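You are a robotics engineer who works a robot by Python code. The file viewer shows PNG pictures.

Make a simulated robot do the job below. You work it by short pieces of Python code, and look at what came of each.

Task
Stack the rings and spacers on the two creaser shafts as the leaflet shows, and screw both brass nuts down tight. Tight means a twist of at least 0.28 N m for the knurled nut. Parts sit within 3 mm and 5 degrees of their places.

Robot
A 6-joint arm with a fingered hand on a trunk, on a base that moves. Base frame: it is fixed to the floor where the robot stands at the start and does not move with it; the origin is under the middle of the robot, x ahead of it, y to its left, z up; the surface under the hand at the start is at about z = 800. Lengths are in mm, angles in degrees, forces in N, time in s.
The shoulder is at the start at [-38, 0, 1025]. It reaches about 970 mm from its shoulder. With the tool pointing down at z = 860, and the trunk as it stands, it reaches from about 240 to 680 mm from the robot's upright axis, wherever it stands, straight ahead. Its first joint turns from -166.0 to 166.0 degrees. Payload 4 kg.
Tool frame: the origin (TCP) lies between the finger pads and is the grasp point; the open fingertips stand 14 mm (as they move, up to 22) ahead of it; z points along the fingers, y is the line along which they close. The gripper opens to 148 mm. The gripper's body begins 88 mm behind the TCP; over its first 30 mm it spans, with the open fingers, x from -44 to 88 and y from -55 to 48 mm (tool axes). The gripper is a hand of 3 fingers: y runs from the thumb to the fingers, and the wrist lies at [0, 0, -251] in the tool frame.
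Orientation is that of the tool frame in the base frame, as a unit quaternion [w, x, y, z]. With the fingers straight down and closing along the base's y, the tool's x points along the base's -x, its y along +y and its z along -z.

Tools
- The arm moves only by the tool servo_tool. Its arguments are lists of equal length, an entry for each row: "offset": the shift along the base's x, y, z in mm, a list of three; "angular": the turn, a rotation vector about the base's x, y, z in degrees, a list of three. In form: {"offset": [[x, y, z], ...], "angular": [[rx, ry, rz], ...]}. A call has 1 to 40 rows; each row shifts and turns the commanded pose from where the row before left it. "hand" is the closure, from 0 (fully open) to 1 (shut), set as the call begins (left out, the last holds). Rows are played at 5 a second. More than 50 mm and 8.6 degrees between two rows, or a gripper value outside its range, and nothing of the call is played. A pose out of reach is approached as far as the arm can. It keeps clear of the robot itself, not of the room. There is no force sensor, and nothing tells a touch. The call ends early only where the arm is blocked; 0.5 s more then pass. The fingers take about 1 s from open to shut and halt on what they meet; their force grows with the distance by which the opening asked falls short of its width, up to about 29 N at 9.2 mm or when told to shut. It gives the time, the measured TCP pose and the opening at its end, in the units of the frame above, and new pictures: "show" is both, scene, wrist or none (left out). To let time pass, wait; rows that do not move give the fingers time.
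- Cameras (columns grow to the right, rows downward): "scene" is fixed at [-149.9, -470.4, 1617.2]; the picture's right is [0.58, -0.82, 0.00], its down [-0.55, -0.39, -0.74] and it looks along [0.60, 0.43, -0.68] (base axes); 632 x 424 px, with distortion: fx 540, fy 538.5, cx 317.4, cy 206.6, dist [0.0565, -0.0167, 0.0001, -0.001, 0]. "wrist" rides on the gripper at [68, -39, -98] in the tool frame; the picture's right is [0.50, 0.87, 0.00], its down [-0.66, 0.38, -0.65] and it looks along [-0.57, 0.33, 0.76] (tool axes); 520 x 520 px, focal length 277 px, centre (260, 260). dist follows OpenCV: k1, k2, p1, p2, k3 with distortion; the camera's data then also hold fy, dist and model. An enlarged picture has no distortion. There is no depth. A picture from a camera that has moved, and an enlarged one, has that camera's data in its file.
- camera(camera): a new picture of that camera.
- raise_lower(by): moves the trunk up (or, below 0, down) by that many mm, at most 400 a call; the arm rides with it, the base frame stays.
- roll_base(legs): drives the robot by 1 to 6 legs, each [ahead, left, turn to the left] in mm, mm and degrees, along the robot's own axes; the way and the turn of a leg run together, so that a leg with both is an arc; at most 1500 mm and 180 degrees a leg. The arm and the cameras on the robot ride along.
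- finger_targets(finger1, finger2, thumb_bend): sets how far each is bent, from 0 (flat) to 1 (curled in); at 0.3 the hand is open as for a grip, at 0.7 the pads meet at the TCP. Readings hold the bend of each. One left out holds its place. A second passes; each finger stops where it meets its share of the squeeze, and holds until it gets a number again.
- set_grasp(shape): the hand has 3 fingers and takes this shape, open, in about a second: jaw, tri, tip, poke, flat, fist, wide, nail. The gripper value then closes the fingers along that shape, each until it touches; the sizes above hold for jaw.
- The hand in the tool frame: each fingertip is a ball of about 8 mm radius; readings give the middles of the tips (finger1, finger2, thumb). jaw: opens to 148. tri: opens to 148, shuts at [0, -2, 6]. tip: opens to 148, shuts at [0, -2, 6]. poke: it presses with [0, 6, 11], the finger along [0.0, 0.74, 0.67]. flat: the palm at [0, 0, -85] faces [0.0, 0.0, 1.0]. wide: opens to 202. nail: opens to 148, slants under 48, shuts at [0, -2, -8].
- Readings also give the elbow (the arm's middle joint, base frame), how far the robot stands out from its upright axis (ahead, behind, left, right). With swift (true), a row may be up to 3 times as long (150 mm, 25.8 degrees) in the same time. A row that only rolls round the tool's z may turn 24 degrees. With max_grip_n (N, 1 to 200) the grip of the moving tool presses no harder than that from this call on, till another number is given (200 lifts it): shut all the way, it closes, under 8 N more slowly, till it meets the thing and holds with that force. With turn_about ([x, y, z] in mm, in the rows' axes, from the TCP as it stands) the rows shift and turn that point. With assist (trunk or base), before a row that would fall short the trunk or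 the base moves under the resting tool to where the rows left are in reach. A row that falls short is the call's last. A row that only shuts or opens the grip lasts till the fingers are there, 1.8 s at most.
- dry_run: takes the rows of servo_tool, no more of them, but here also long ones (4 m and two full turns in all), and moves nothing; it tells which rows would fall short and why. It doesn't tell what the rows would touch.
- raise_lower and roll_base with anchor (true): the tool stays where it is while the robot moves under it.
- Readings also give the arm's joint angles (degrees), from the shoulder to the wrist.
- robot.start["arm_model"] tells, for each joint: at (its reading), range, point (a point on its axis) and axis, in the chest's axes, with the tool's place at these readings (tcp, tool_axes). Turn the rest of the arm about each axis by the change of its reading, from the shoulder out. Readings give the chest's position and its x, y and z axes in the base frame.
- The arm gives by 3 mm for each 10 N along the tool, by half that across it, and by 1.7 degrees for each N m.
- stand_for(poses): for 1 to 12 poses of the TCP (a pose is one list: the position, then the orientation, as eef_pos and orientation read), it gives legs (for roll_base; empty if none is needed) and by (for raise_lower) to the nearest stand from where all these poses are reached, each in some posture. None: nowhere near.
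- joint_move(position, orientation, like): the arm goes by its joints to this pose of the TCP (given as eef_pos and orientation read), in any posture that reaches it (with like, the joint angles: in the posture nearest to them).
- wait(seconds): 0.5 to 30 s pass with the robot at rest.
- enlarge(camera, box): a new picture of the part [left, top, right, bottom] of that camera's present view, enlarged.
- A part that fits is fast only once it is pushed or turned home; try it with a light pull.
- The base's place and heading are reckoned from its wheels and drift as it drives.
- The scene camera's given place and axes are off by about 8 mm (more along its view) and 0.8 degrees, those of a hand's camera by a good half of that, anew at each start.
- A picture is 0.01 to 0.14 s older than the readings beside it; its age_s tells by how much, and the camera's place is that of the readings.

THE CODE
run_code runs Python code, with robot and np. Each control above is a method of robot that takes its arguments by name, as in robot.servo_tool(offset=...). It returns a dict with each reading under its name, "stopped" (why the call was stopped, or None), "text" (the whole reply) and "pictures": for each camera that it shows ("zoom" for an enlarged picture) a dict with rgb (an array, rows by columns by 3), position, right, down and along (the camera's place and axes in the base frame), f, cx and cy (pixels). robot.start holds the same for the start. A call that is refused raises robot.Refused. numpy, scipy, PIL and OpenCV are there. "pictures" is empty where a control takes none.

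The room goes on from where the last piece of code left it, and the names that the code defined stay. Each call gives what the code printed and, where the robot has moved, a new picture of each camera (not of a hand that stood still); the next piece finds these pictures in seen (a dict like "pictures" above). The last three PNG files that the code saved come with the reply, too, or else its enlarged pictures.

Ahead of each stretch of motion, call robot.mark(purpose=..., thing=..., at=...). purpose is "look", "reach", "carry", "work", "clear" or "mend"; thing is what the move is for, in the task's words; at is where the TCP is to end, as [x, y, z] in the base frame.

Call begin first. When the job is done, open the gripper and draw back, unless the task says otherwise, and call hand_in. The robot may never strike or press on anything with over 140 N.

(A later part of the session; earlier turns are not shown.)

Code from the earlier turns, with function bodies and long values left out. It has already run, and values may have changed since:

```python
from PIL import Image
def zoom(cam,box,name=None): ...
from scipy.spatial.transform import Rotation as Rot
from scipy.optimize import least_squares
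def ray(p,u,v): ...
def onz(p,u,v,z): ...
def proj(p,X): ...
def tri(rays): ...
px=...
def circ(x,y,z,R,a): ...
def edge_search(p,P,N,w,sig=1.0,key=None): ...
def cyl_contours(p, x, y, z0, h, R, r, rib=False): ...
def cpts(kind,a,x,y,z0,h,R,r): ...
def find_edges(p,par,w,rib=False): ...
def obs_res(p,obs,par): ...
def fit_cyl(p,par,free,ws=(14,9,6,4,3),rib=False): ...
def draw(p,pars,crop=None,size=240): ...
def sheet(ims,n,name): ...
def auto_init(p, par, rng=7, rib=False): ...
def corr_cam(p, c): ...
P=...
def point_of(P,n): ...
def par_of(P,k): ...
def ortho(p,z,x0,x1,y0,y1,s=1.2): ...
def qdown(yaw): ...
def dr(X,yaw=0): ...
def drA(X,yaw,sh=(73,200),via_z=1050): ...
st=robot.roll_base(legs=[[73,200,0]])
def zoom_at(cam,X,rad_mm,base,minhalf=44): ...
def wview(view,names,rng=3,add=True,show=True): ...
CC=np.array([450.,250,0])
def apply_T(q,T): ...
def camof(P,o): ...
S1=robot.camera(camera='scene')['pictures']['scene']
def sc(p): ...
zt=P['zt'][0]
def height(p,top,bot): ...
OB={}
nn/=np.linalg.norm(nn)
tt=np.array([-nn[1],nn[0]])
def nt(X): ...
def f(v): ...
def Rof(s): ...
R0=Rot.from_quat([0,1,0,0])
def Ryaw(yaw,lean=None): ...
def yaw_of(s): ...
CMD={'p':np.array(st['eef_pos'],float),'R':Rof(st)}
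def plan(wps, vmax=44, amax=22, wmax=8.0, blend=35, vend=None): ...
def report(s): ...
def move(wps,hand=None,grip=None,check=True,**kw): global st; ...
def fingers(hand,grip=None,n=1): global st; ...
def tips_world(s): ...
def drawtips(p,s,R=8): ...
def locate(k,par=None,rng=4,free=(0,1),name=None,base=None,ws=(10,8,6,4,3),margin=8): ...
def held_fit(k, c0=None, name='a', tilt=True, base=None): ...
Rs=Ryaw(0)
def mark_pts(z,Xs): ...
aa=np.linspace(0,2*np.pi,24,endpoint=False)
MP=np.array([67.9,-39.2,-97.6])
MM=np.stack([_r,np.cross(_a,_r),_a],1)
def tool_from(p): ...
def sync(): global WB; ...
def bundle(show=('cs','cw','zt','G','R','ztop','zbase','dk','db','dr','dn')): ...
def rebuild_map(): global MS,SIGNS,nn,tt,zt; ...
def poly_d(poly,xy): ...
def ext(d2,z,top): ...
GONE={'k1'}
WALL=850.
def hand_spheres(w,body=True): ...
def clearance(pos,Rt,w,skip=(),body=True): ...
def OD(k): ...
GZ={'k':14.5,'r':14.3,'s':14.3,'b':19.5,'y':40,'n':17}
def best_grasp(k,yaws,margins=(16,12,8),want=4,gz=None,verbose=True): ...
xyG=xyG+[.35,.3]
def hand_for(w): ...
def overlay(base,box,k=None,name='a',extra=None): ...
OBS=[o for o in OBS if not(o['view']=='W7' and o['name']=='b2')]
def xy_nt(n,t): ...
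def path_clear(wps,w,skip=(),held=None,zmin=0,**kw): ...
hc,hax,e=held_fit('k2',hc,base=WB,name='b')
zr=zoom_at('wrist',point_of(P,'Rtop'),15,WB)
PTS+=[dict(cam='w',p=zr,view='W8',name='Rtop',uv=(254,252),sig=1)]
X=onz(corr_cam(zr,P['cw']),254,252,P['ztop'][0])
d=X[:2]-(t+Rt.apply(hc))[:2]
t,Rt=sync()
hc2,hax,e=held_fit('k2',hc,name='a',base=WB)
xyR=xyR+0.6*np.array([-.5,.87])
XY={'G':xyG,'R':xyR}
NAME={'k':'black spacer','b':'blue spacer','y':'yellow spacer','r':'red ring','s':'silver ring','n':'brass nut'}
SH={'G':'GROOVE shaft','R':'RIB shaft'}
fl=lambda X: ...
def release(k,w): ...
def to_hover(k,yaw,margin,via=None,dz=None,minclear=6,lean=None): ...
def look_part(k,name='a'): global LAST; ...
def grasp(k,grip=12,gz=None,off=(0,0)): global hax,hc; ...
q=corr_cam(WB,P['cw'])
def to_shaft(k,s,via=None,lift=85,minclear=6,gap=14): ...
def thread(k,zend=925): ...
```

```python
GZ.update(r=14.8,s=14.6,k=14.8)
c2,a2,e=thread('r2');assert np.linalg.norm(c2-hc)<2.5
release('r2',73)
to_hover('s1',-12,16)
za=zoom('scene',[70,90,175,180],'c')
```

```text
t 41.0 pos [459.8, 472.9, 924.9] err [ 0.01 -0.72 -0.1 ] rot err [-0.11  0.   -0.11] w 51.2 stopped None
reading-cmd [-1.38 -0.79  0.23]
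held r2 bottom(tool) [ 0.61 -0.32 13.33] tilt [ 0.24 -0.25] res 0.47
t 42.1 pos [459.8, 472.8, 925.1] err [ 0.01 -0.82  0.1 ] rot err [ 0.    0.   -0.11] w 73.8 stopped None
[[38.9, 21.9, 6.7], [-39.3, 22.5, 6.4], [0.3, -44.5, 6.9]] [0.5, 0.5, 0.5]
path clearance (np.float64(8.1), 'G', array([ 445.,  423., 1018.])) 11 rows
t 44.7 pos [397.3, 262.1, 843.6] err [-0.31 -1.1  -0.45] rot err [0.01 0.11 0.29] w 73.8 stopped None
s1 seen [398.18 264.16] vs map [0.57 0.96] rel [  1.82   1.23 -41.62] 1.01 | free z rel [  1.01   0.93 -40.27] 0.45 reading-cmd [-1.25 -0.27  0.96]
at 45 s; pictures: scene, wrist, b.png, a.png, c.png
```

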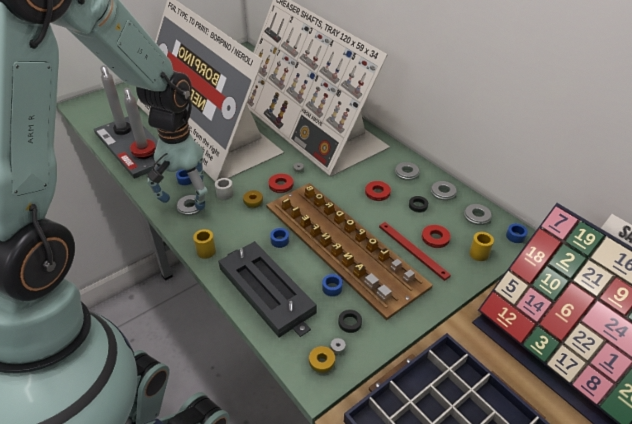

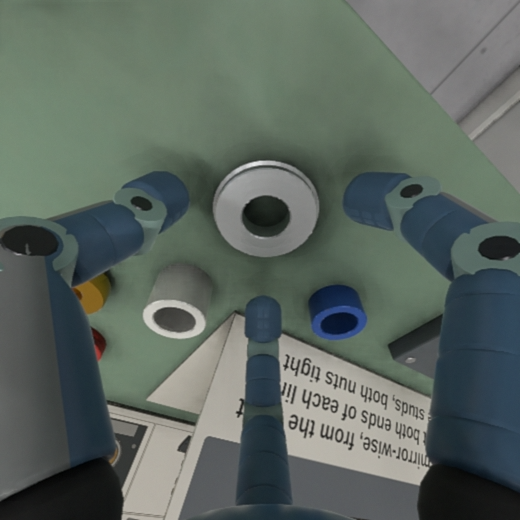

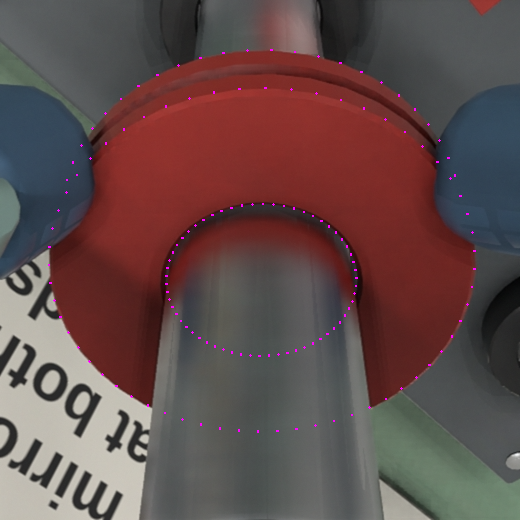

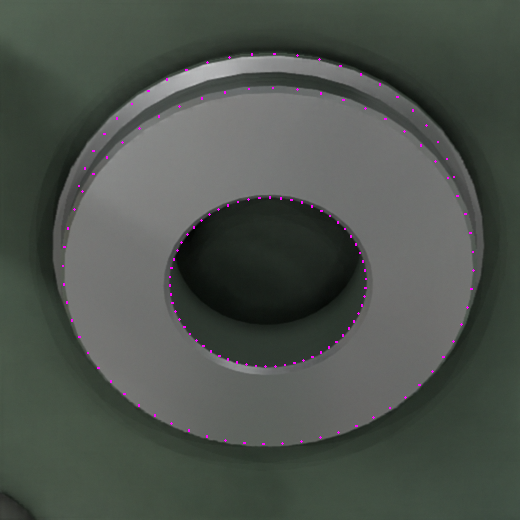

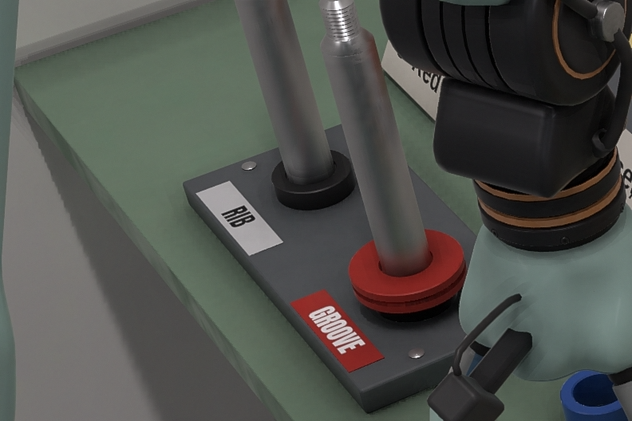

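```python
grasp('s1')
c2,a2,e=to_shaft('s1','R')
```

```text
grasp at [398.44 264.14 818.23] a-b [ 0.44 -0.03  0.39]
t 45.7 pos [398.9, 263.5, 816.6] err [ 0.46 -0.64 -1.63] rot err [0.01 0.11 0.29] w 73.8 stopped None
t 47.2 pos [399.0, 263.5, 816.5] err [ 0.56 -0.64 -1.73] rot err [0.   0.   0.29] w 49.4 stopped None
[[28.0, 16.5, 5.5], [-29.5, 17.3, 5.4], [-0.7, -31.9, 5.7]] [0.57, 0.56, 0.57]
held s1 bottom(tool) [-0.6   0.37 14.77] tilt [ 0.44 -0.67] res 0.41
tilt comp 0.801481689972844
path clearance (np.float64(25.8), 'G', array([ 439.,  415., 1036.])) 13 rows
t 50.3 pos [492.6, 594.0, 1023.5] err [-1.35  2.18 -0.86] rot err [-0.02  0.02 -0.11] w 50.0 stopped None
held s1 bottom(tool) [-0.21  0.09 13.95] tilt [0.65 0.16] res 0.39
reading-cmd [-1.48 -0.07 -0.45] slip [ 0.39 -0.28 -0.81]
at 50 s; pictures: scene, wrist, b.png
```

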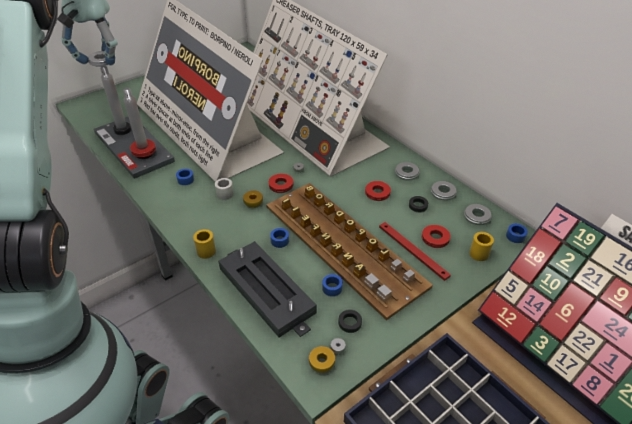

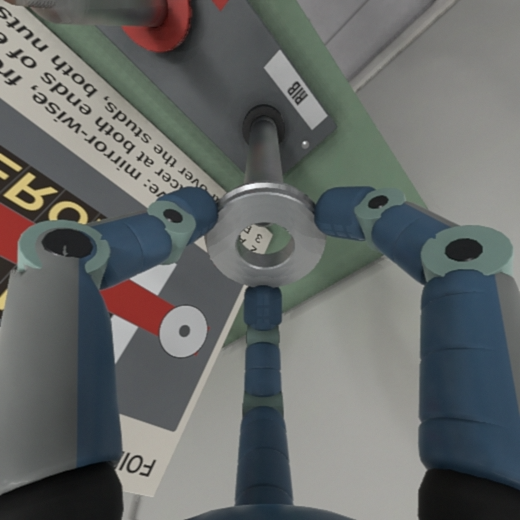

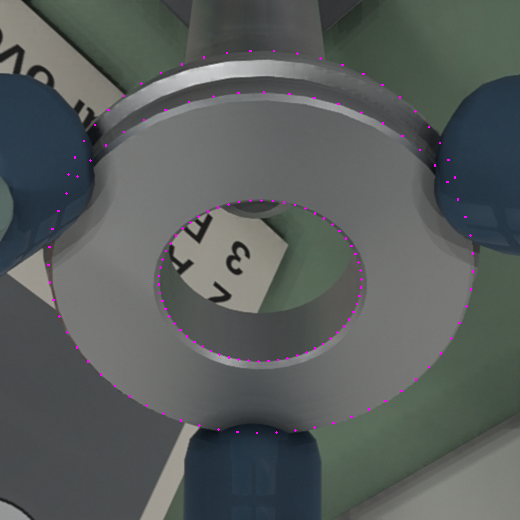

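```python
c2,a2,e=thread('s1');assert np.linalg.norm(c2-hc)<2.5
release('s1',66)
to_hover('b1',-4,16,via=[np.r_[xy_nt(300,450),1048]],minclear=4)
za=zoom('scene',[70,90,175,180],'c')
```

```text
t 52.2 pos [493.9, 591.4, 924.4] err [-0.05 -0.42 -0.6 ] rot err [-0.02  0.02 -0.11] w 49.9 stopped None
reading-cmd [-0.97 -1.19 -1.87]
held s1 bottom(tool) [-0.27  0.13 13.87] tilt [ 0.72 -0.13] res 0.35
t 53.2 pos [494.0, 591.5, 924.9] err [ 0.05 -0.32 -0.1 ] rot err [-0.02  0.02 -0.11] w 65.4 stopped None
[[35.2, 19.6, 6.4], [-35.2, 20.3, 6.5], [0.2, -41.7, 5.2]] [0.52, 0.52, 0.52]
path clearance (np.float64(28.3), 'R', array([ 487.,  571., 1041.])) 15 rows
t 56.6 pos [456.9, 336.8, 853.0] err [ 0.07 -0.62  0.29] rot err [0.12 0.23 0.1 ] w 54.0 stopped None
b1 seen [459.49 337.67] vs map [2.66 0.25] rel [  1.07   0.48 -50.16] 1.0 | free z rel [  0.54   0.2  -48.88] 0.28 reading-cmd [ 1.59 -0.23  0.84]
at 57 s; pictures: scene, wrist, b.png, a.png, c.png
```

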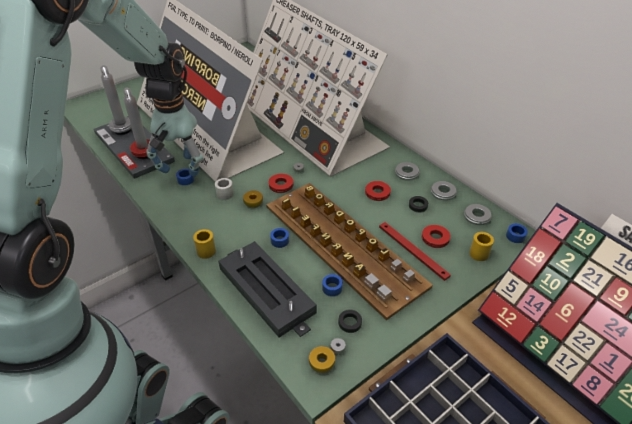

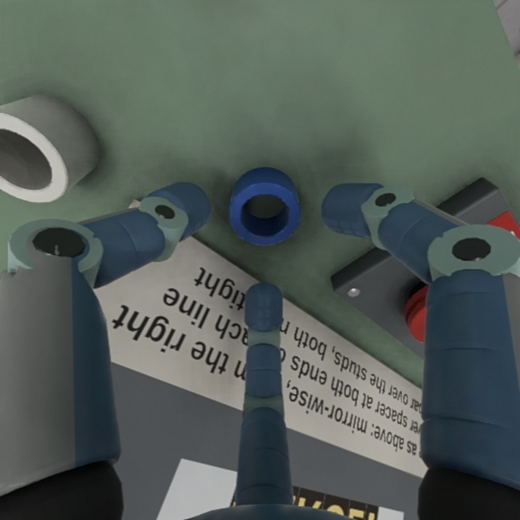

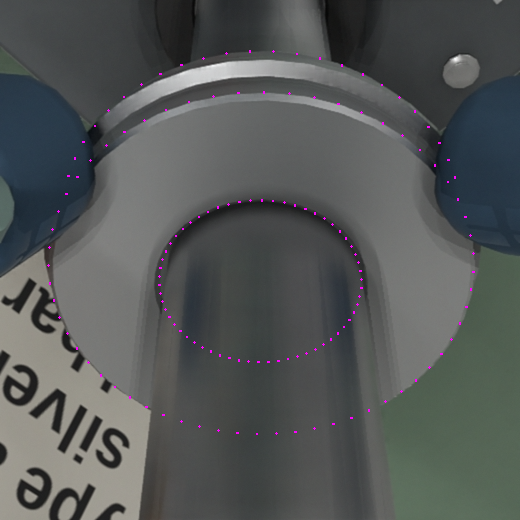

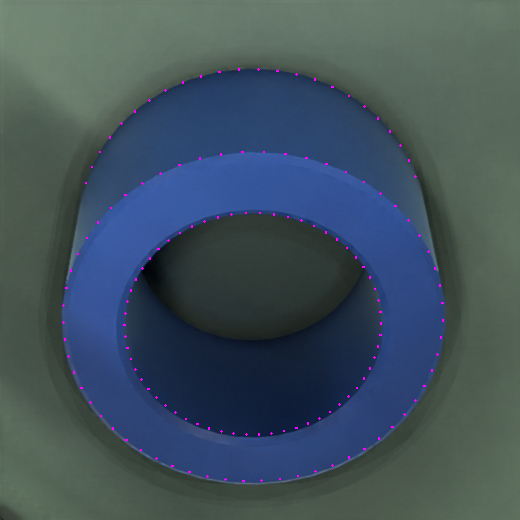

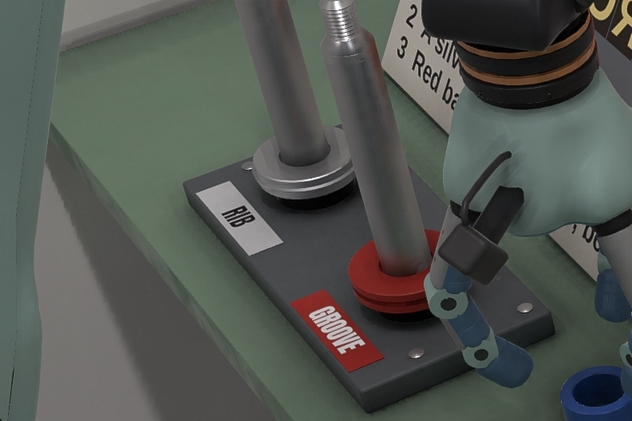

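```python
def to_shaft(k,s,via=None,lift=85,minclear=6,gap=14,pre=True):
    hb=hc[2];robot.mark(purpose='carry',thing=NAME[k[0]]+' to the '+SH[s],at=fl(np.r_[XY[s],925]))
    ax=-hax if hax[2]<0 else hax
    tilt=np.degrees(np.arccos(np.clip(ax[2],-1,1)))
    Rp=Rs
    if tilt>1.6:
        v=np.cross(Rs.apply(ax),[0,0,-1]);Rp=Rot.from_rotvec(v/np.linalg.norm(v)*np.radians(tilt))*Rs;print('tilt comp',tilt)
    o=Rp.apply(hc);xy=XY[s]-o[:2];zh=P['ztop'][0]+gap-o[2];zc=P['ztop'][0]+max(hb,14)+28
    cur_=CMD['p'];mid=lambda a:Rot.from_rotvec((Rp*CMD['R'].inv()).as_rotvec()*a)*CMD['R']
    pr=xy_nt(nt(P['G'])[0]-4,nt(P['G'])[1]-85);D=np.linalg.norm(pr-cur_[:2])
    if pre:
        wps=[(np.r_[cur_[:2],max(cur_[2]+lift,zc-0.6*D)],mid(.05),55)]
        for i,v in enumerate(via or []): wps.append((np.array(v,float),mid(.1+.5*(i+1)/len(via)),80))
        wps+=[(np.r_[pr,zc],mid(.75),45)]
    else: wps=[(np.r_[cur_[:2],zc+6],mid(.5),55)]
    wps+=[(np.r_[xy,zc+2],Rp,14),(np.r_[xy,zh],Rp)]
    assert path_clear(wps,st['gripper_width'],held=(hb,OD(k)/2),zmin=cur_[2]+30)>minclear
    move(wps)
    t,Rt=sync();c2,a2,e=held_fit(k,hc,base=WB,name='b');print('reading-cmd',t-CMD['p'],'slip',c2-hc)
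    return c2,a2,e
grasp('b1',gz=17.5)
c2,a2,e=to_shaft('b1','G',pre=False)
```

```text
grasp at [458.21 337.64 821.15] a-b [-2.12 -0.05  0.44]
t 57.5 pos [458.9, 337.8, 820.3] err [ 0.69  0.16 -0.85] rot err [0.12 0.23 0.1 ] w 54.0 stopped None
t 58.8 pos [458.9, 337.9, 820.6] err [ 0.69  0.26 -0.55] rot err [0.12 0.11 0.1 ] w 32.9 stopped None
[[22.4, 12.6, 5.9], [-19.5, 11.2, 6.4], [-0.1, -23.9, 5.9]] [0.6, 0.62, 0.61]
held b1 bottom(tool) [ 1.44 -0.32 17.33] tilt [ 0.01 -0.93] res 0.27
path clearance (29.2, 'held-G', array([ 460.,  459., 1043.])) 10 rows
t 61.1 pos [459.6, 475.0, 1025.1] err [-0.86  1.46 -1.82] rot err [-0.23  0.11 -0.11] w 34.3 stopped None
held b1 bottom(tool) [ 1.66 -0.12 16.85] tilt [-0.04 -0.39] res 0.28
reading-cmd [-1.03  1.06 -0.34] slip [ 0.22  0.2  -0.48]
at 61 s; pictures: scene, wrist, b.png
```

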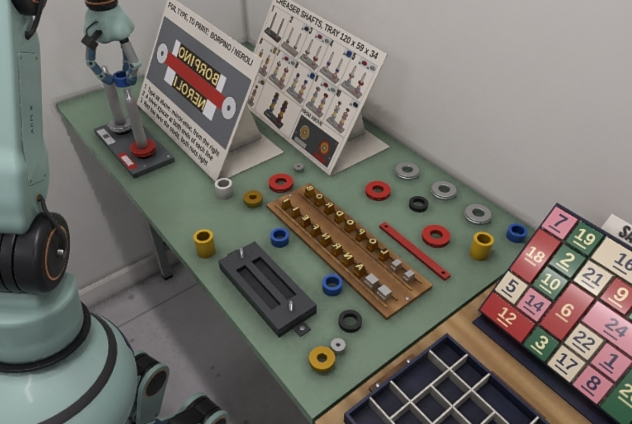

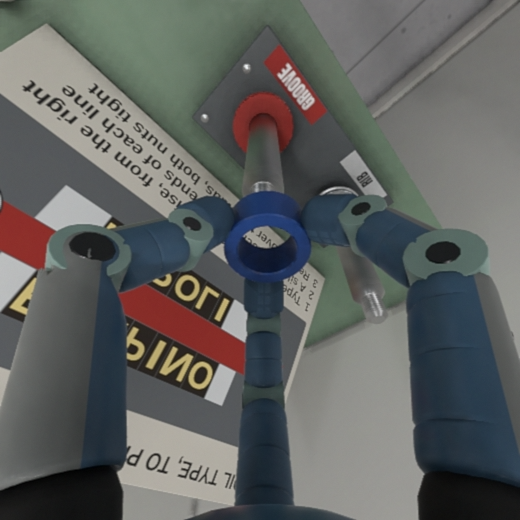

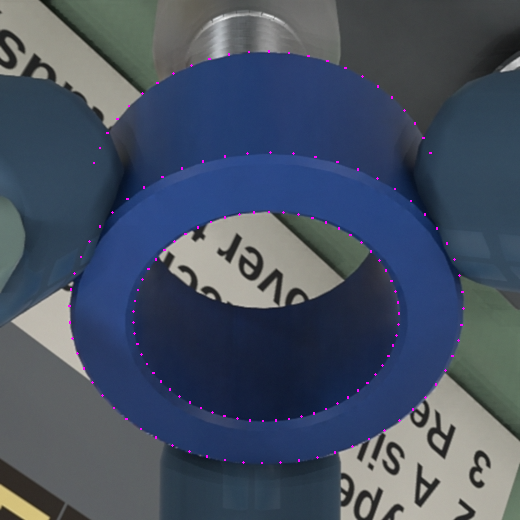

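```python
CMD_adj=-0.4*np.array([-.5,.87])
move([(np.r_[CMD['p'][:2]+CMD_adj,1005],CMD['R'],5),(np.r_[CMD['p'][:2]+CMD_adj,925],CMD['R'])],vmax=20,amax=8)
t,Rt=sync();c2,a2,e=held_fit('b1',hc,name='b',base=WB);assert np.linalg.norm(c2-hc)<2.5
release('b1',48)
g=best_grasp('b2',range(-24,9,4),margins=(12,10,8),gz=20.5)
to_hover('b2',g[4],10,dz=10)
za=zoom('scene',[70,90,175,180],'c')
```

```text
t 62.9 pos [462.9, 474.3, 923.6] err [ 2.24  1.11 -1.4 ] rot err [-0.11  0.11 -0.11] w 34.6 stopped None
held b1 bottom(tool) [ 1.62 -0.07 16.95] tilt [ 0.32 -1.16] res 0.8
t 63.9 pos [462.8, 474.3, 924.1] err [ 2.14  1.11 -0.9 ] rot err [-0.11  0.11 -0.11] w 48.2 stopped None
[[29.1, 16.2, 5.8], [-28.0, 16.3, 5.3], [0.7, -32.1, 6.2]] [0.57, 0.57, 0.57]
b2 score 3.7 clear 3.7 holder margin 8 yaw 0 dn 1
b2 score 3.4 clear 3.4 tray margin 8 yaw -4 dn 0
b2 score 3.3 clear 3.3 holder margin 8 yaw -4 dn -1
path clearance (np.float64(17.4), 'holder', array([431.,  39., 847.])) 15 rows
t 67.3 pos [429.9, 37.3, 845.6] err [-0.79 -1.21 -1.11] rot err [0.23 0.23 0.  ] w 48.2 stopped None
b2 seen [431.1   38.79] vs map [0.41 0.28] rel [  1.25   2.08 -43.96] 0.77 | free z rel [  0.88   1.81 -43.05] 0.27 reading-cmd [-0.84 -1.8   0.64]
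at 67 s; pictures: scene, wrist, b.png, a.png, c.png
```

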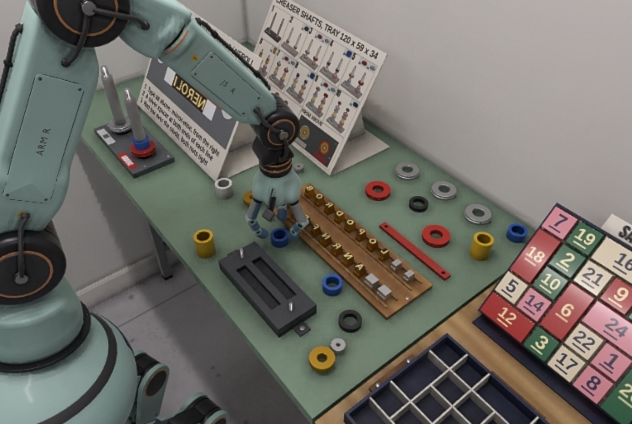

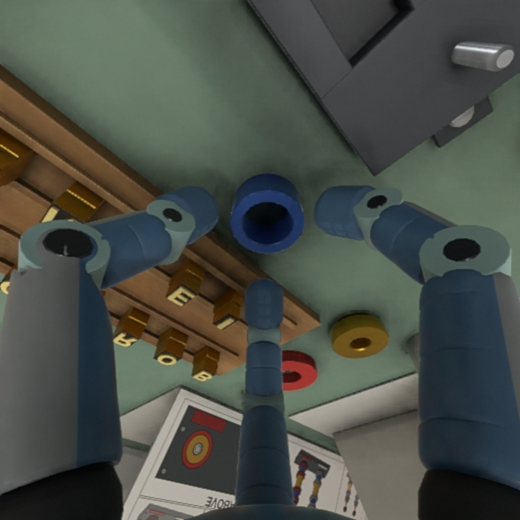

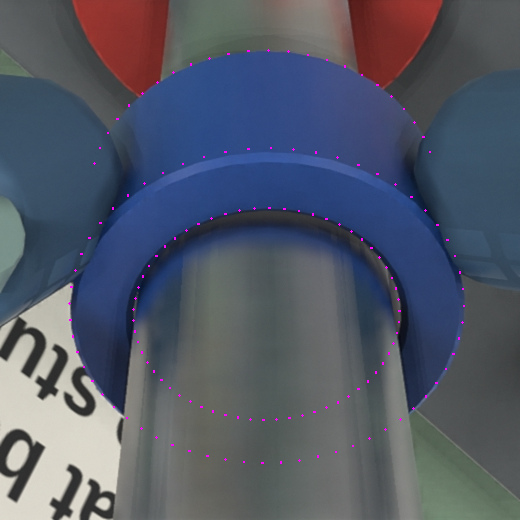

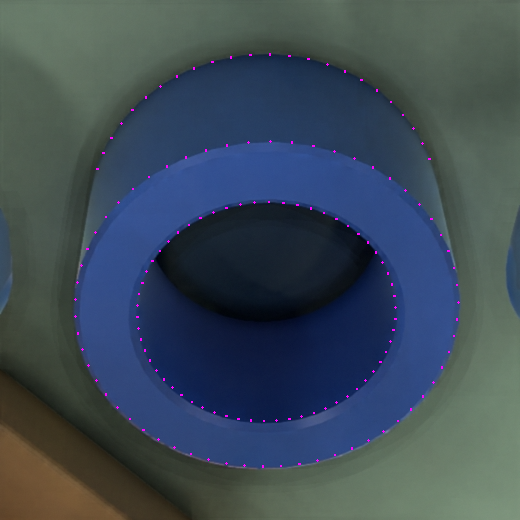

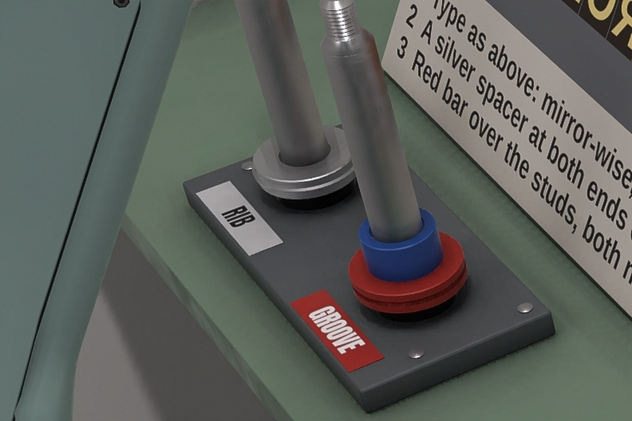

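```python
grasp('b2',gz=20)
c2,a2,e=to_shaft('b2','R')
```

```text
grasp at [431.38  39.71 823.55] a-b [0.46 1.53 0.27]
t 68.3 pos [431.7, 39.0, 822.2] err [ 0.32 -0.71 -1.35] rot err [0.11 0.23 0.  ] w 48.2 stopped None
t 69.6 pos [431.6, 39.1, 822.2] err [ 0.22 -0.61 -1.35] rot err [0.11 0.23 0.  ] w 33.6 stopped None
[[20.7, 12.2, 4.2], [-20.4, 12.1, 6.2], [0.7, -22.9, 5.0]] [0.61, 0.62, 0.61]
held b2 bottom(tool) [ 0.52  0.43 19.23] tilt [0.19 0.02] res 0.26
path clearance (28.1, 'held-G', array([ 448.,  443., 1043.])) 17 rows
t 73.4 pos [494.9, 591.3, 1028.3] err [-0.   -0.35 -0.52] rot err [-0.11  0.11 -0.23] w 33.9 stopped None
held b2 bottom(tool) [-0.08  0.53 19.27] tilt [0.3  0.24] res 0.3
reading-cmd [ 0.9  -1.11 -0.69] slip [-0.61  0.11  0.04]
at 73 s; pictures: scene, wrist, b.png
```

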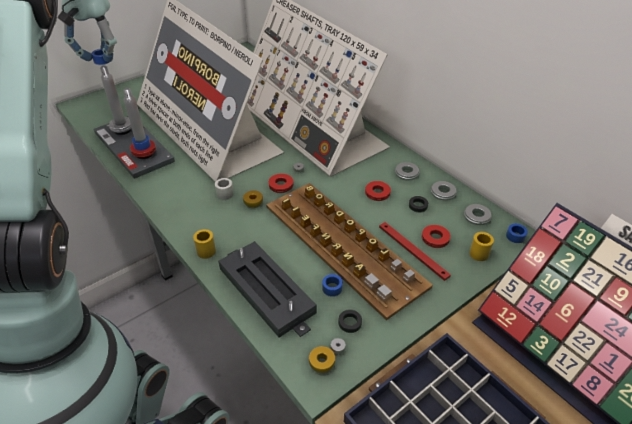

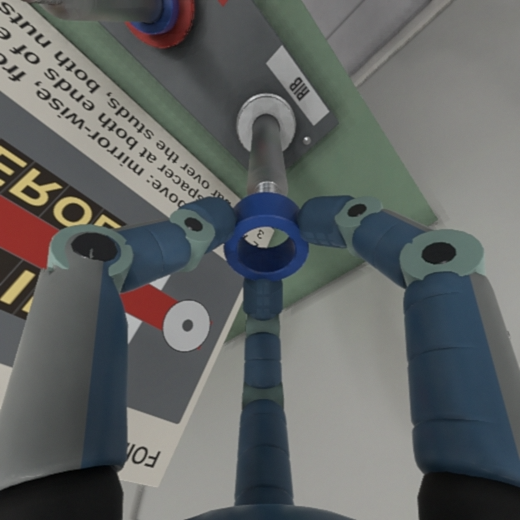

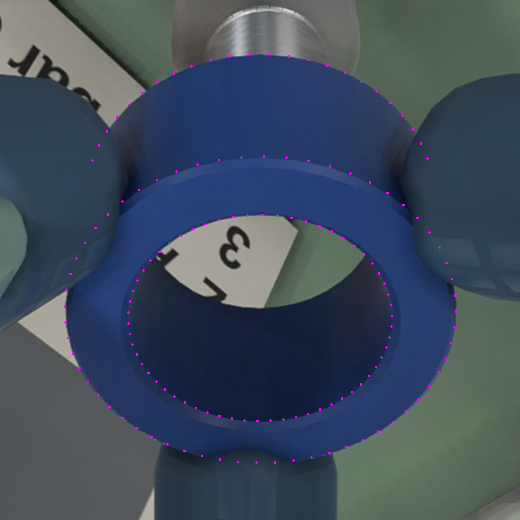

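```python
c2,a2,e=thread('b2');assert np.linalg.norm(c2-hc)<2.5
release('b2',69)
to_hover('r1',-78,12,via=[np.r_[xy_nt(315,420),1048],np.r_[xy_nt(420,300),1000]],minclear=8)
za=zoom('scene',[70,90,175,180],'c')
```

```text
t 75.1 pos [495.0, 592.3, 924.1] err [ 0.1   0.65 -0.9 ] rot err [ 0.    0.11 -0.23] w 34.0 stopped None
reading-cmd [0.3  0.24 0.57]
held b2 bottom(tool) [ 0.29  0.46 19.21] tilt [0.43 0.61] res 0.46
t 76.3 pos [495.8, 592.8, 924.3] err [ 0.9   1.15 -0.7 ] rot err [ 0.    0.11 -0.23] w 68.9 stopped None
[[36.6, 21.0, 5.7], [-37.5, 21.3, 5.7], [-0.2, -42.9, 6.5]] [0.52, 0.51, 0.51]
path clearance (np.float64(22.1), 'n1', array([571., 147., 844.])) 21 rows
t 81.0 pos [570.8, 147.1, 842.2] err [-0.2  -0.09 -1.85] rot err [ 0.02 -0.16  0.18] w 69.0 stopped None
r1 seen [572.22 148.62] vs map [1.23 1.43] rel [  1.41   1.2  -40.03] 0.19 | free z rel [  1.41   1.21 -40.02] 0.18 reading-cmd [-0.19  0.23 -0.63]
at 81 s; pictures: scene, wrist, b.png, a.png, c.png
```

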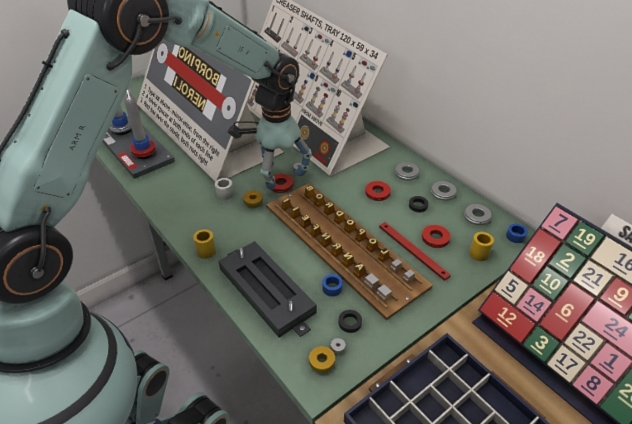

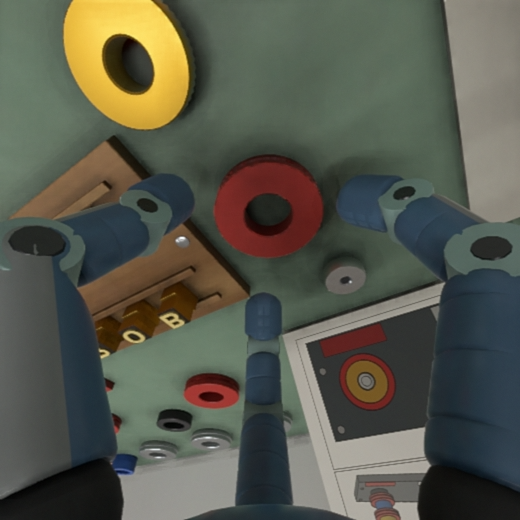

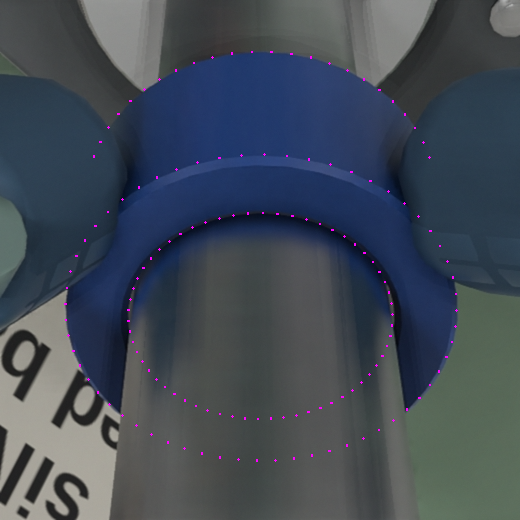

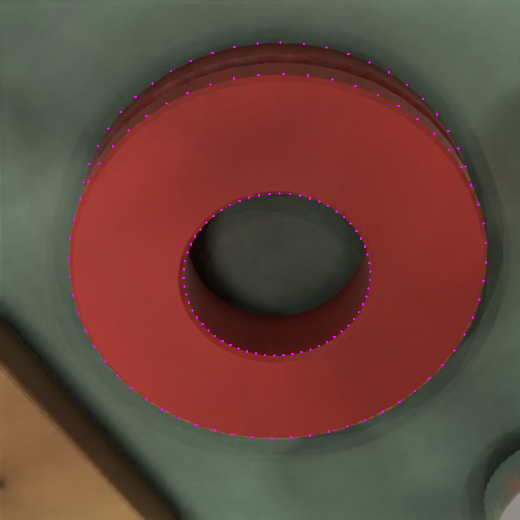

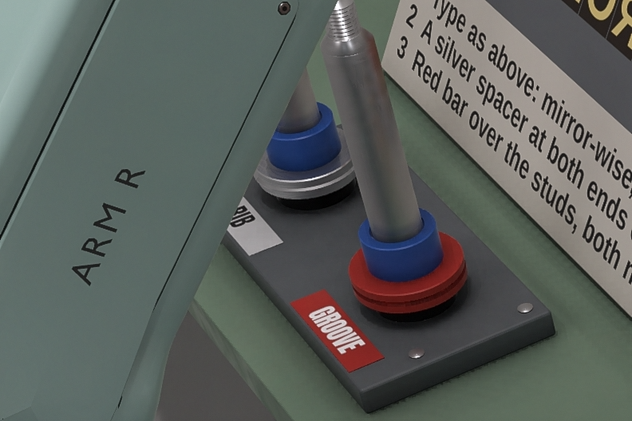

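```python
L_=dict(LAST);W9=WB
OBS.append(dict(cam='w',p=L_['p'],view='W9',name='r1',obs=L_['obs']));P['vW9']=np.zeros(6)
zn=zoom('wrist',[50,0,210,160]);zw=zoom('wrist',[100,380,260,520]);
sheet([Image.fromarray(zn['rgb']),Image.fromarray(zw['rgb'])],2,'c');ZW9=(zn,zw)
LAST=L_
grasp('r1')
c2,a2,e=to_shaft('r1','G',via=[np.r_[xy_nt(400,310),1000]],minclear=8)
```

```text
grasp at [572.34 148.49 818.57] a-b [ 0.19 -0.23  0.64]
t 81.8 pos [573.8, 147.8, 816.2] err [ 1.46 -0.69 -2.37] rot err [ 0.02 -0.16  0.18] w 69.0 stopped None
t 83.3 pos [573.5, 148.0, 816.3] err [ 1.16 -0.49 -2.27] rot err [ 0.02 -0.16  0.18] w 51.2 stopped None
[[28.8, 15.2, 5.8], [-29.2, 16.1, 5.6], [0.5, -31.8, 4.7]] [0.57, 0.56, 0.56]
held r1 bottom(tool) [-0.04  0.52 13.9 ] tilt [-0.1  -0.21] res 0.19
path clearance (np.float64(26.4), 'G', array([ 446.,  432., 1038.])) 16 rows
t 86.9 pos [459.8, 472.8, 1022.4] err [ 0.82  0.11 -1.09] rot err [-0.23  0.23  0.  ] w 51.6 stopped None
held r1 bottom(tool) [ 0.01  0.57 13.97] tilt [-0.42 -0.31] res 0.36
reading-cmd [ 1.75  0.58 -0.88] slip [0.04 0.05 0.07]
at 87 s; pictures: scene, wrist, c.png, b.png
```

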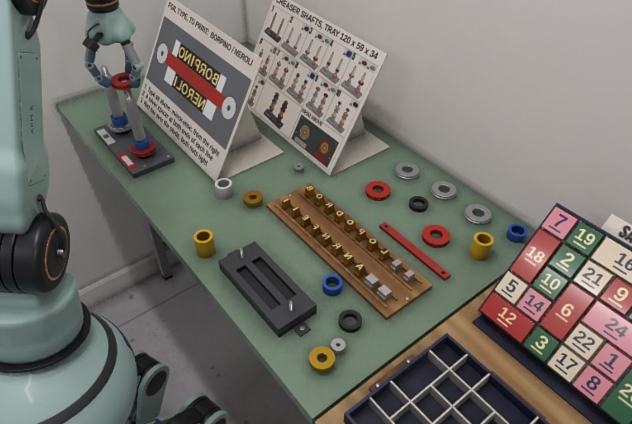

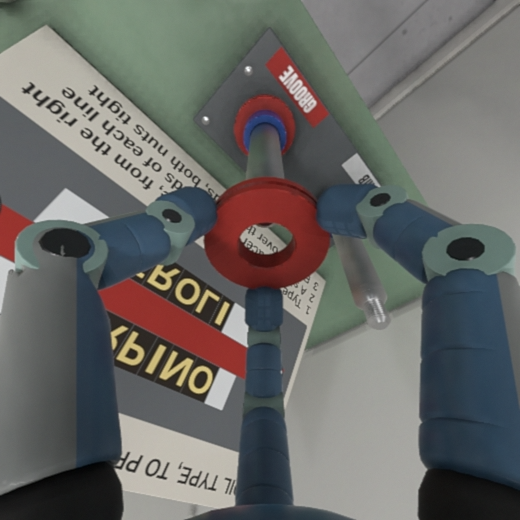

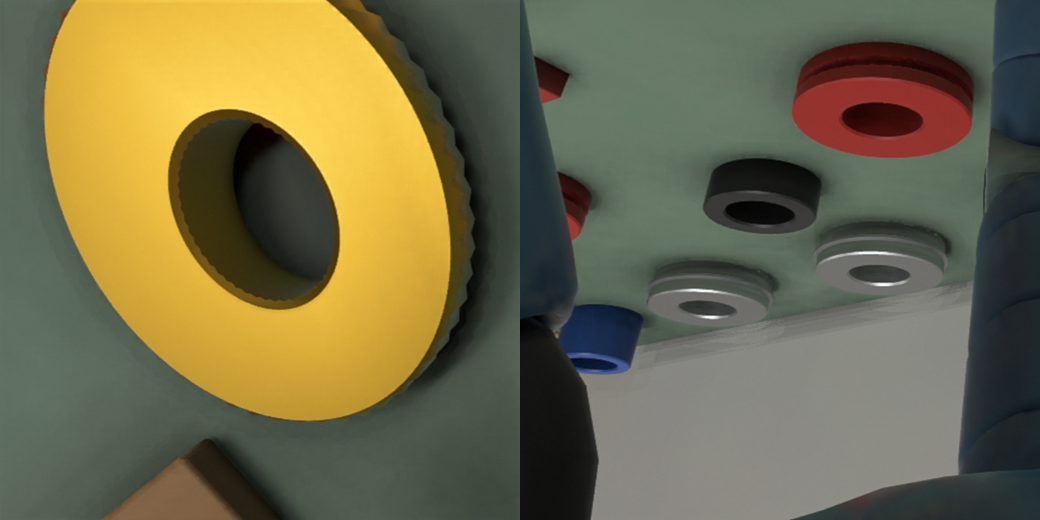

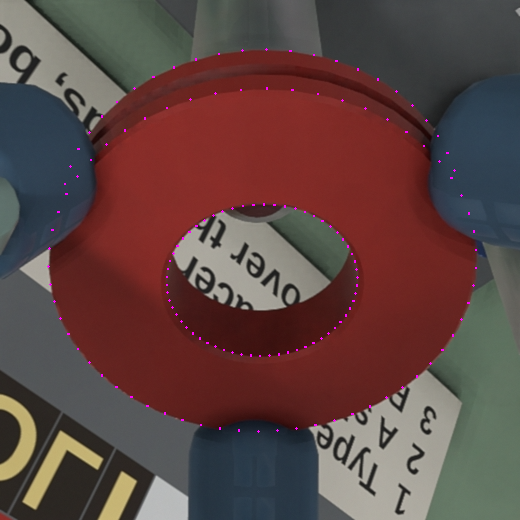

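```python
c2,a2,e=thread('r1');assert np.linalg.norm(c2-hc)<2.5
release('r1',73)
Sq=sc(S1);B_=onz(Sq,475,318,zt);o,d=ray(Sq,557,205);T_=o+d*((B_[:2]-o[:2])@tt)/(d[:2]@tt);print('calendar',nt(B_),nt(T_),T_[2])
Rt=Ryaw(-50);M_=Rt.as_matrix()@MM;cw3=corr_cam(dict(position=np.array([382.6,365.1,817.4])+Rt.apply(MP),right=M_[:,0],down=M_[:,1],along=M_[:,2],f=277.3,cx=260,cy=260),P['cw'])
for uv in [(40,119),(72,119),(425,97)]: print('foot',nt(onz(cw3,*uv,0)))
ax0=np.array(st['robot x, y, heading'][:2]);h0=st['robot x, y, heading'][2]
def stand(Sn,St,th):
    S=xy_nt(Sn,St);ax=S+40.5*np.array([np.cos(np.radians(th)),np.sin(np.radians(th))]);return ax,th
def emu(stand_,poses):
    ax,th=stand_;Rz=Rot.from_euler('z',h0-th,degrees=True);off=[[0,0,1048-CMD['p'][2]]];an=[[0,0,0]];p=np.r_[CMD['p'][:2],1048];R_=CMD['R']
    for X,Rr in poses:
        X2=Rz.apply(np.array(X)-np.r_[ax,0])+np.r_[ax0,0];R2=Rz*Rr
        off.append((X2-p).tolist());an.append(np.degrees((R2*R_.inv()).as_rotvec()).tolist());p,R_=X2,R2
    t=robot.dry_run(offset=[[float(v) for v in o] for o in off],angular=an)['text'];return 'ok' if 'every row' in t else t[18:130]
def lean_to(k,Sxy,deg): # wrist moves toward the shoulder for deg>0
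    u=Sxy-P[k];u=u/np.linalg.norm(u);return np.cross([0,0,1.],np.r_[u,0])*deg
for cfg in [(95,88,12),(100,85,18)]:
    sB=stand(*cfg);Sxy=xy_nt(*cfg[:2]);print(cfg,'axis',sB[0],nt(sB[0]))
    mid=(np.r_[xy_nt(400,330),1040],Ryaw(-20));mid2=(np.r_[xy_nt(520,100),950],Ryaw(-40))
    for k in 'GR': print(k,[emu(sB,[mid,(np.r_[xy_nt(303,490),z],Ryaw(0)),(np.r_[P[k],z],Ryaw(0)),(np.r_[P[k],925],Ryaw(0))]) for z in (1040,1052)])
    for k,yaw,ln in [('s2',-80,0),('s3',-80,0),('s4',-100,0),('b4',-100,8),('y2',-20,0),('r3',-80,0),('k4',-110,0),('b3',-108,0),('k3',0,0),('n1',-20,0),('n2',-100,0)]:
        Rr=Ryaw(yaw,lean_to(k,Sxy,ln));print(k,emu(sB,[mid,mid2,(np.r_[P[k],900],Rr),(np.r_[P[k],zt+GZ[k[0]]],Rr)]))
    for ln in (-10,-13,-16):
        Rr=Ryaw(-70,lean_to('y1',Sxy,ln));print('y1',ln,emu(sB,[mid,(np.r_[P['y1'],920],Rr),(np.r_[P['y1'],zt+36],Rr)]))
```

```text
t 88.6 pos [459.9, 473.1, 923.4] err [ 0.92  0.41 -1.6 ] rot err [-0.11  0.11  0.  ] w 51.6 stopped None
reading-cmd [ 0.25 -0.44  0.17]
held r1 bottom(tool) [-0.01  0.3  13.85] tilt [-0.6  -0.14] res 0.6
t 89.7 pos [459.9, 473.1, 923.4] err [ 0.92  0.41 -1.6 ] rot err [-0.11  0.11  0.  ] w 73.7 stopped None
[[39.3, 22.3, 6.5], [-38.8, 22.1, 5.7], [-0.1, -45.1, 5.7]] [0.5, 0.5, 0.5]
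calendar [ 564.95 -214.49] [ 717.85 -214.49] 992.3069758364765
foot [ 369.19 -227.39]
foot [ 374.76 -129.75]
foot [376.46 917.11]
(95, 88, 12) axis [155.55  66.11] [130.64 107.23]
G ['ok', 'ok']
R ['ok', 'ok']
s2 ok
s3 ok
s4 ok
b4 ok
y2 ok
r3 ok
k4 ok
b3 ok
k3 ok
n1 ok
n2 ok
y1 -10 row 4 (row 4: joint 3 at its end (1 is at the shoulder); short by 20.0 mm and 0.0 degrees; the last pose is in r
y1 -13 ok
y1 -16 ok
(100, 85, 18) axis [158.41  65.92] [133.44 107.85]
G ['ok', 'ok']
R ['ok', 'ok']
s2 ok
s3 ok
s4 ok
b4 ok
y2 ok
r3 ok
k4 ok
b3 ok
k3 ok
n1 ok
n2 ok
y1 -10 row 4 (row 4: joint 3 at its end (1 is at the shoulder); short by 27.0 mm and 0.0 degrees; the last pose is in r
y1 -13 ok
y1 -16 ok
at 90 s; pictures: scene, wrist, b.png
```

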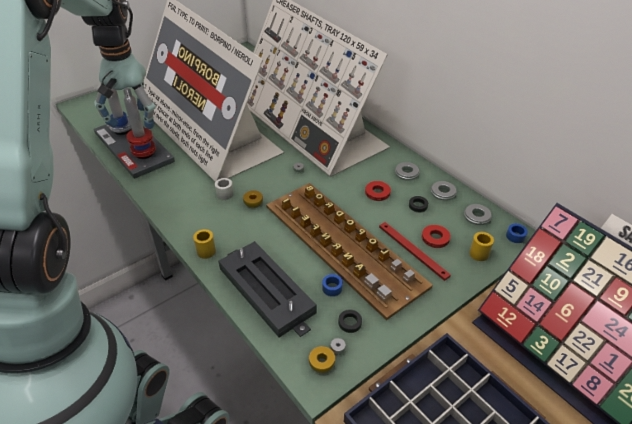

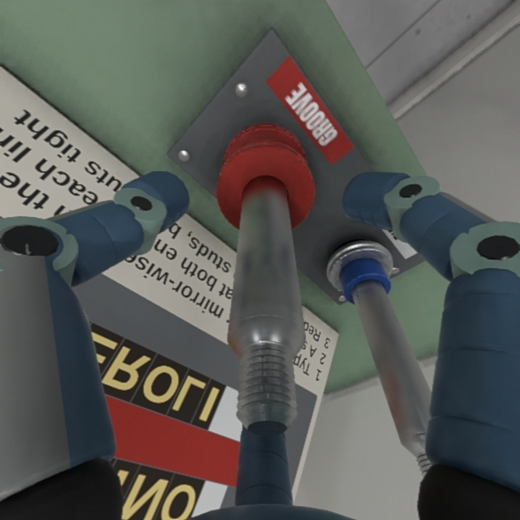

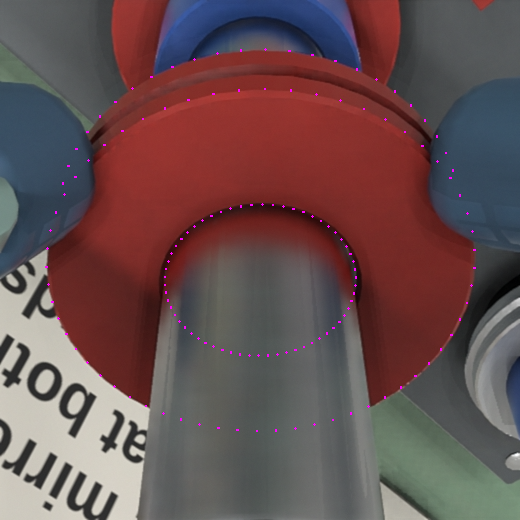

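```python
move([(np.r_[CMD['p'][:2],1060],CMD['R'])])
axB,th=stand(95,88,15);print(axB)
ax0=np.array(st['robot x, y, heading'][:2]);h0=st['robot x, y, heading'][2];dth=th-h0
d=Rot.from_euler('z',-h0-dth/2,degrees=True).apply(np.r_[axB-ax0,0])[:2]/np.sinc(dth/360);print(d,dth)
stA=dict(st);CMDA=dict(CMD)
robot.mark(purpose='reach',thing='silver ring at the back of the table',at=[456,430,1060])
st=robot.roll_base(legs=[[float(d[0]),float(d[1]),float(dth)]]);print(st['text'])
print('shoulder',nt(np.array(st['chest position'])+30*np.array(st['chest axes'][0])))
```

```text
t 91.2 pos [460.2, 473.6, 1059.2] err [ 1.22  0.91 -0.8 ] rot err [-0.11  0.11  0.  ] w 73.6 stopped None
[155.05  68.17]
[  61.37 -142.17] 15.1
t: 93.3
eef_pos: [452.2, 434.6, 1060.2]
orientation: [0.0, -0.136, 0.991, -0.001]
gripper_width: 73.6
shape: jaw
bend: [0.5, 0.5, 0.5]
fingertips: [[39.3, 22.3, 6.5], [-38.1, 21.6, 5.8], [-0.1, -45.1, 5.7]]
joint angles: [-36.6, 10.7, 0.0, 85.8, -6.7, 75.1, -51.9]
elbow: [245.0, 164.2, 1361.0]
trunk travel left (down, up): [-175.0, 142.0]
robot x, y, heading: [151.9, 68.6, 15.9]
stands out: [458.0, 313.0, 339.0, 260.0]
chest position: [88.8, 50.2, 1030.7]
chest axes: [[0.945, 0.2681, -0.1875], [-0.2728, 0.9621, 0.0002], [0.1804, 0.0509, 0.9823]]
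shoulder [96.01 88.87]
at 93 s; pictures: scene, wrist
```

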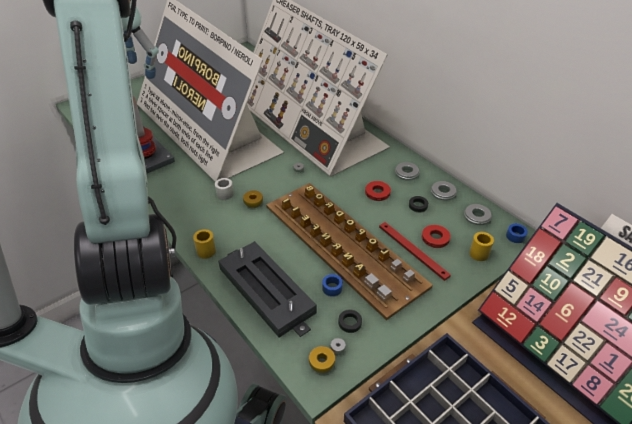

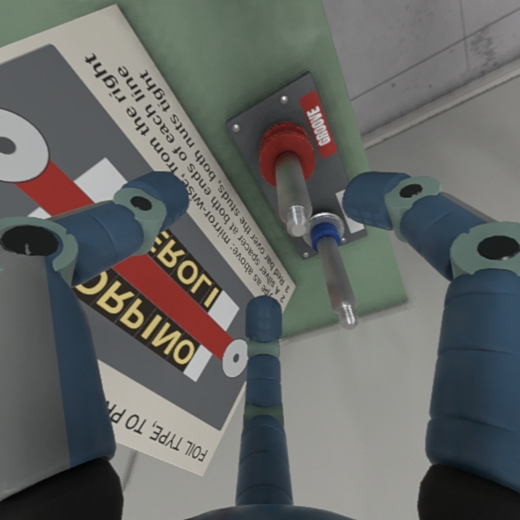

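```python
t,Rt=sync();W10=WB
zg=zoom_at('wrist',point_of(P,'Gtop'),15,WB);zr=zoom_at('wrist',point_of(P,'Rtop'),15,WB);zp=zoom('wrist',[215,65,325,175])
sheet([mark_pts(zg,circ(*point_of(P,'Gtop'),4.9,aa)),mark_pts(zr,circ(*point_of(P,'Rtop'),4.9,aa)),mark_pts(zp,[point_of(P,'riv0'),point_of(P,'riv1')])],3,'a')
print(proj(corr_cam(zg,P['cw']),point_of(P,'Gtop')),proj(corr_cam(zr,P['cw']),point_of(P,'Rtop')),proj(corr_cam(zp,P['cw']),[point_of(P,'riv0'),point_of(P,'riv1')]))
```

```text
[[265.77 264.05]] [[263.53 261.39]] [[ 91.84 297.13]
 [319.07 166.01]]
at 93 s; pictures: a.png
```

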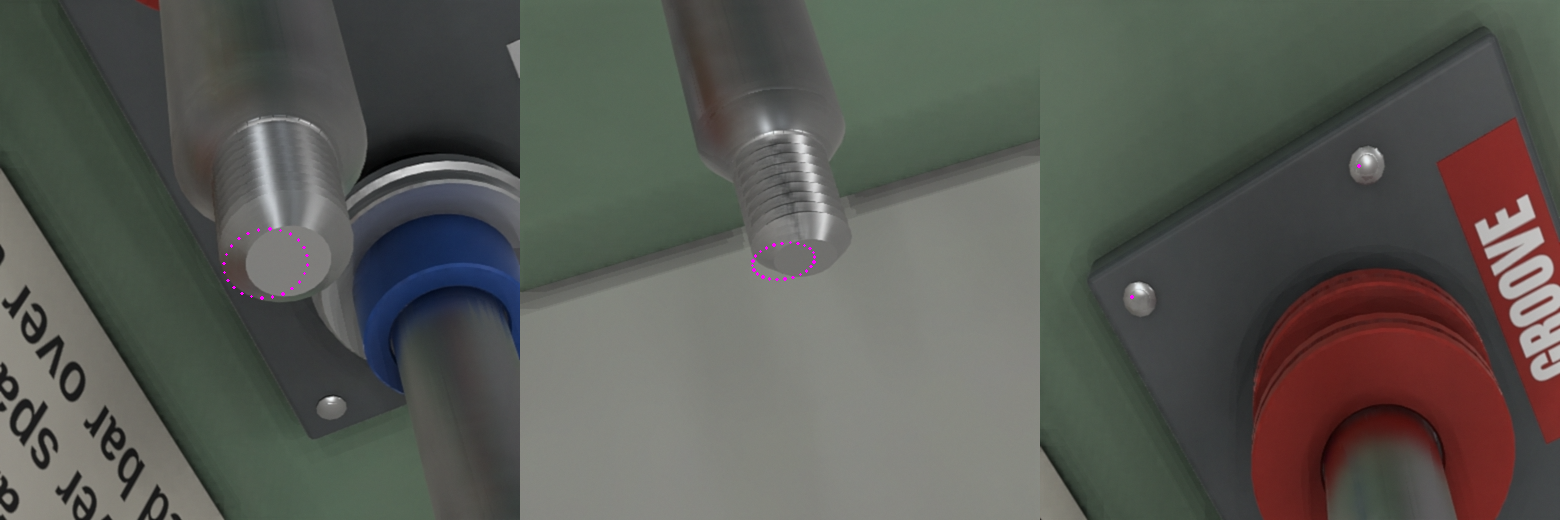

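```python
o4=[(zg,'Gtop',(288,260.5)),(zr,'Rtop',(283,257)),(zp,'riv0',(99,299)),(zp,'riv1',(326.5,164.5))]
def Tapply(T,xy):
    c,s=np.cos(np.radians(T[2])),np.sin(np.radians(T[2]));return (np.array(xy)-CC[:2])@np.array([[c,s],[-s,c]])+CC[:2]+T[:2]
def f(v):
    r=[proj(corr_cam(corr_cam(z,P['cw']),np.r_[0,0,0,v[4:7]]),np.r_[Tapply(v[:3],point_of(P,n)[:2]),point_of(P,n)[2]+v[3]])[0]-uv for z,n,uv in o4]
    return np.r_[np.concatenate(r),v[2]/.4,v[3]/.8,v[4:7]/.08]
s=least_squares(f,np.zeros(7));print(s.x,s.fun)
import copy
PA=copy.deepcopy(P);OBA=copy.deepcopy(OB);SIGNS_A=list(SIGNS);nnA,ttA=nn.copy(),tt.copy();MSA=dict(MS);XYA=dict(XY)
def set_frame(T):
    global nn,tt,SIGNS,WALL,TBm
    TBm=np.array(T)
    for k in list(px)+['G','R','riv0','riv1','riv2']:
        if k in PA: P[k]=Tapply(T,PA[k])
    for k in OBA: OB[k]=(Tapply(T,OBA[k][0]),OBA[k][1])
    for k in MSA: MS[k]=Tapply(T,MSA[k])
    for k in XYA: XY[k]=Tapply(T,XYA[k])
    nn=Tapply(T,nnA)-Tapply(T,[0,0]);tt=np.array([-nn[1],nn[0]]);o=Tapply(T,[0,0]);dn,dt=o@nn,o@tt
    SIGNS=[(a+dn,b+dn,c,d+dn,e+dt,g+dt) for a,b,c,d,e,g in SIGNS_A];WALL=850+dn
SIGNS_A.append((555,720,1000,800,-700,-208))
set_frame(s.x[:3]);print(P['G'],P['R'],XY,P['s2'],WALL)
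def sc(p): return apply_T(corr_cam(p,P['cs']),TBm)
CMD['p']=0.5*(t+np.array([452.2,434.6,1060.2]));CMD['R']=Rt;print(CMD['p'],np.degrees((Rt*R0.inv()).as_rotvec()))
CMD['R']=Ryaw(np.degrees((Rt*R0.inv()).as_rotvec())[2])
for k in ['s2','s3','s4']:
    print(k,nt(P[k]),[(yaw,'%.0f%s'%clearance(np.r_[P[k],zt+14.6],Ryaw(yaw),OD(k)+12,skip=(k,))) for yaw in range(-120,21,10)])
```

```text
[-0.97  1.72  0.34 -0.34  0.03  0.1   0.1 ] [-1.07  0.31  0.47  0.09  1.07 -1.24  0.38  0.53  0.85 -0.43  0.4   1.23  1.26]
[456.68 474.13] [491.01 593.73] {'G': array([456.72, 474.98]), 'R': array([491.38, 594.05])} [778.08 -64.73] 850.7494341965214
[ 451.82  434.3  1059.85] [-0.22  0.11 15.59]
s2 [765.74 152.45] [(-120, '4sign1'), (-110, '10sign1'), (-100, '16r3'), (-90, '17r3'), (-80, '21r3'), (-70, '17wall'), (-60, '14wall'), (-50, '12wall'), (-40, '12wall'), (-30, '14wall'), (-20, '17s3'), (-10, '15s3'), (0, '16s3'), (10, '17r3'), (20, '16r3')]
s3 [779.99  51.58] [(-120, '5k4'), (-110, '4k4'), (-100, '4k4'), (-90, '7k4'), (-80, '8wall'), (-70, '3wall'), (-60, '-0wall'), (-50, '-2wall'), (-40, '-2wall'), (-30, '0wall'), (-20, '4wall'), (-10, '8k4'), (0, '5k4'), (10, '4k4'), (20, '4k4')]
s4 [778.19 -46.42] [(-120, '9b4'), (-110, '13b4'), (-100, '18wall'), (-90, '14s3'), (-80, '10wall'), (-70, '5wall'), (-60, '1wall'), (-50, '-0wall'), (-40, '-0wall'), (-30, '2wall'), (-20, '6wall'), (-10, '8b4'), (0, '9b4'), (10, '13b4'), (20, '18wall')]
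at 93 s; pictures: none, as the robot has not moved
```

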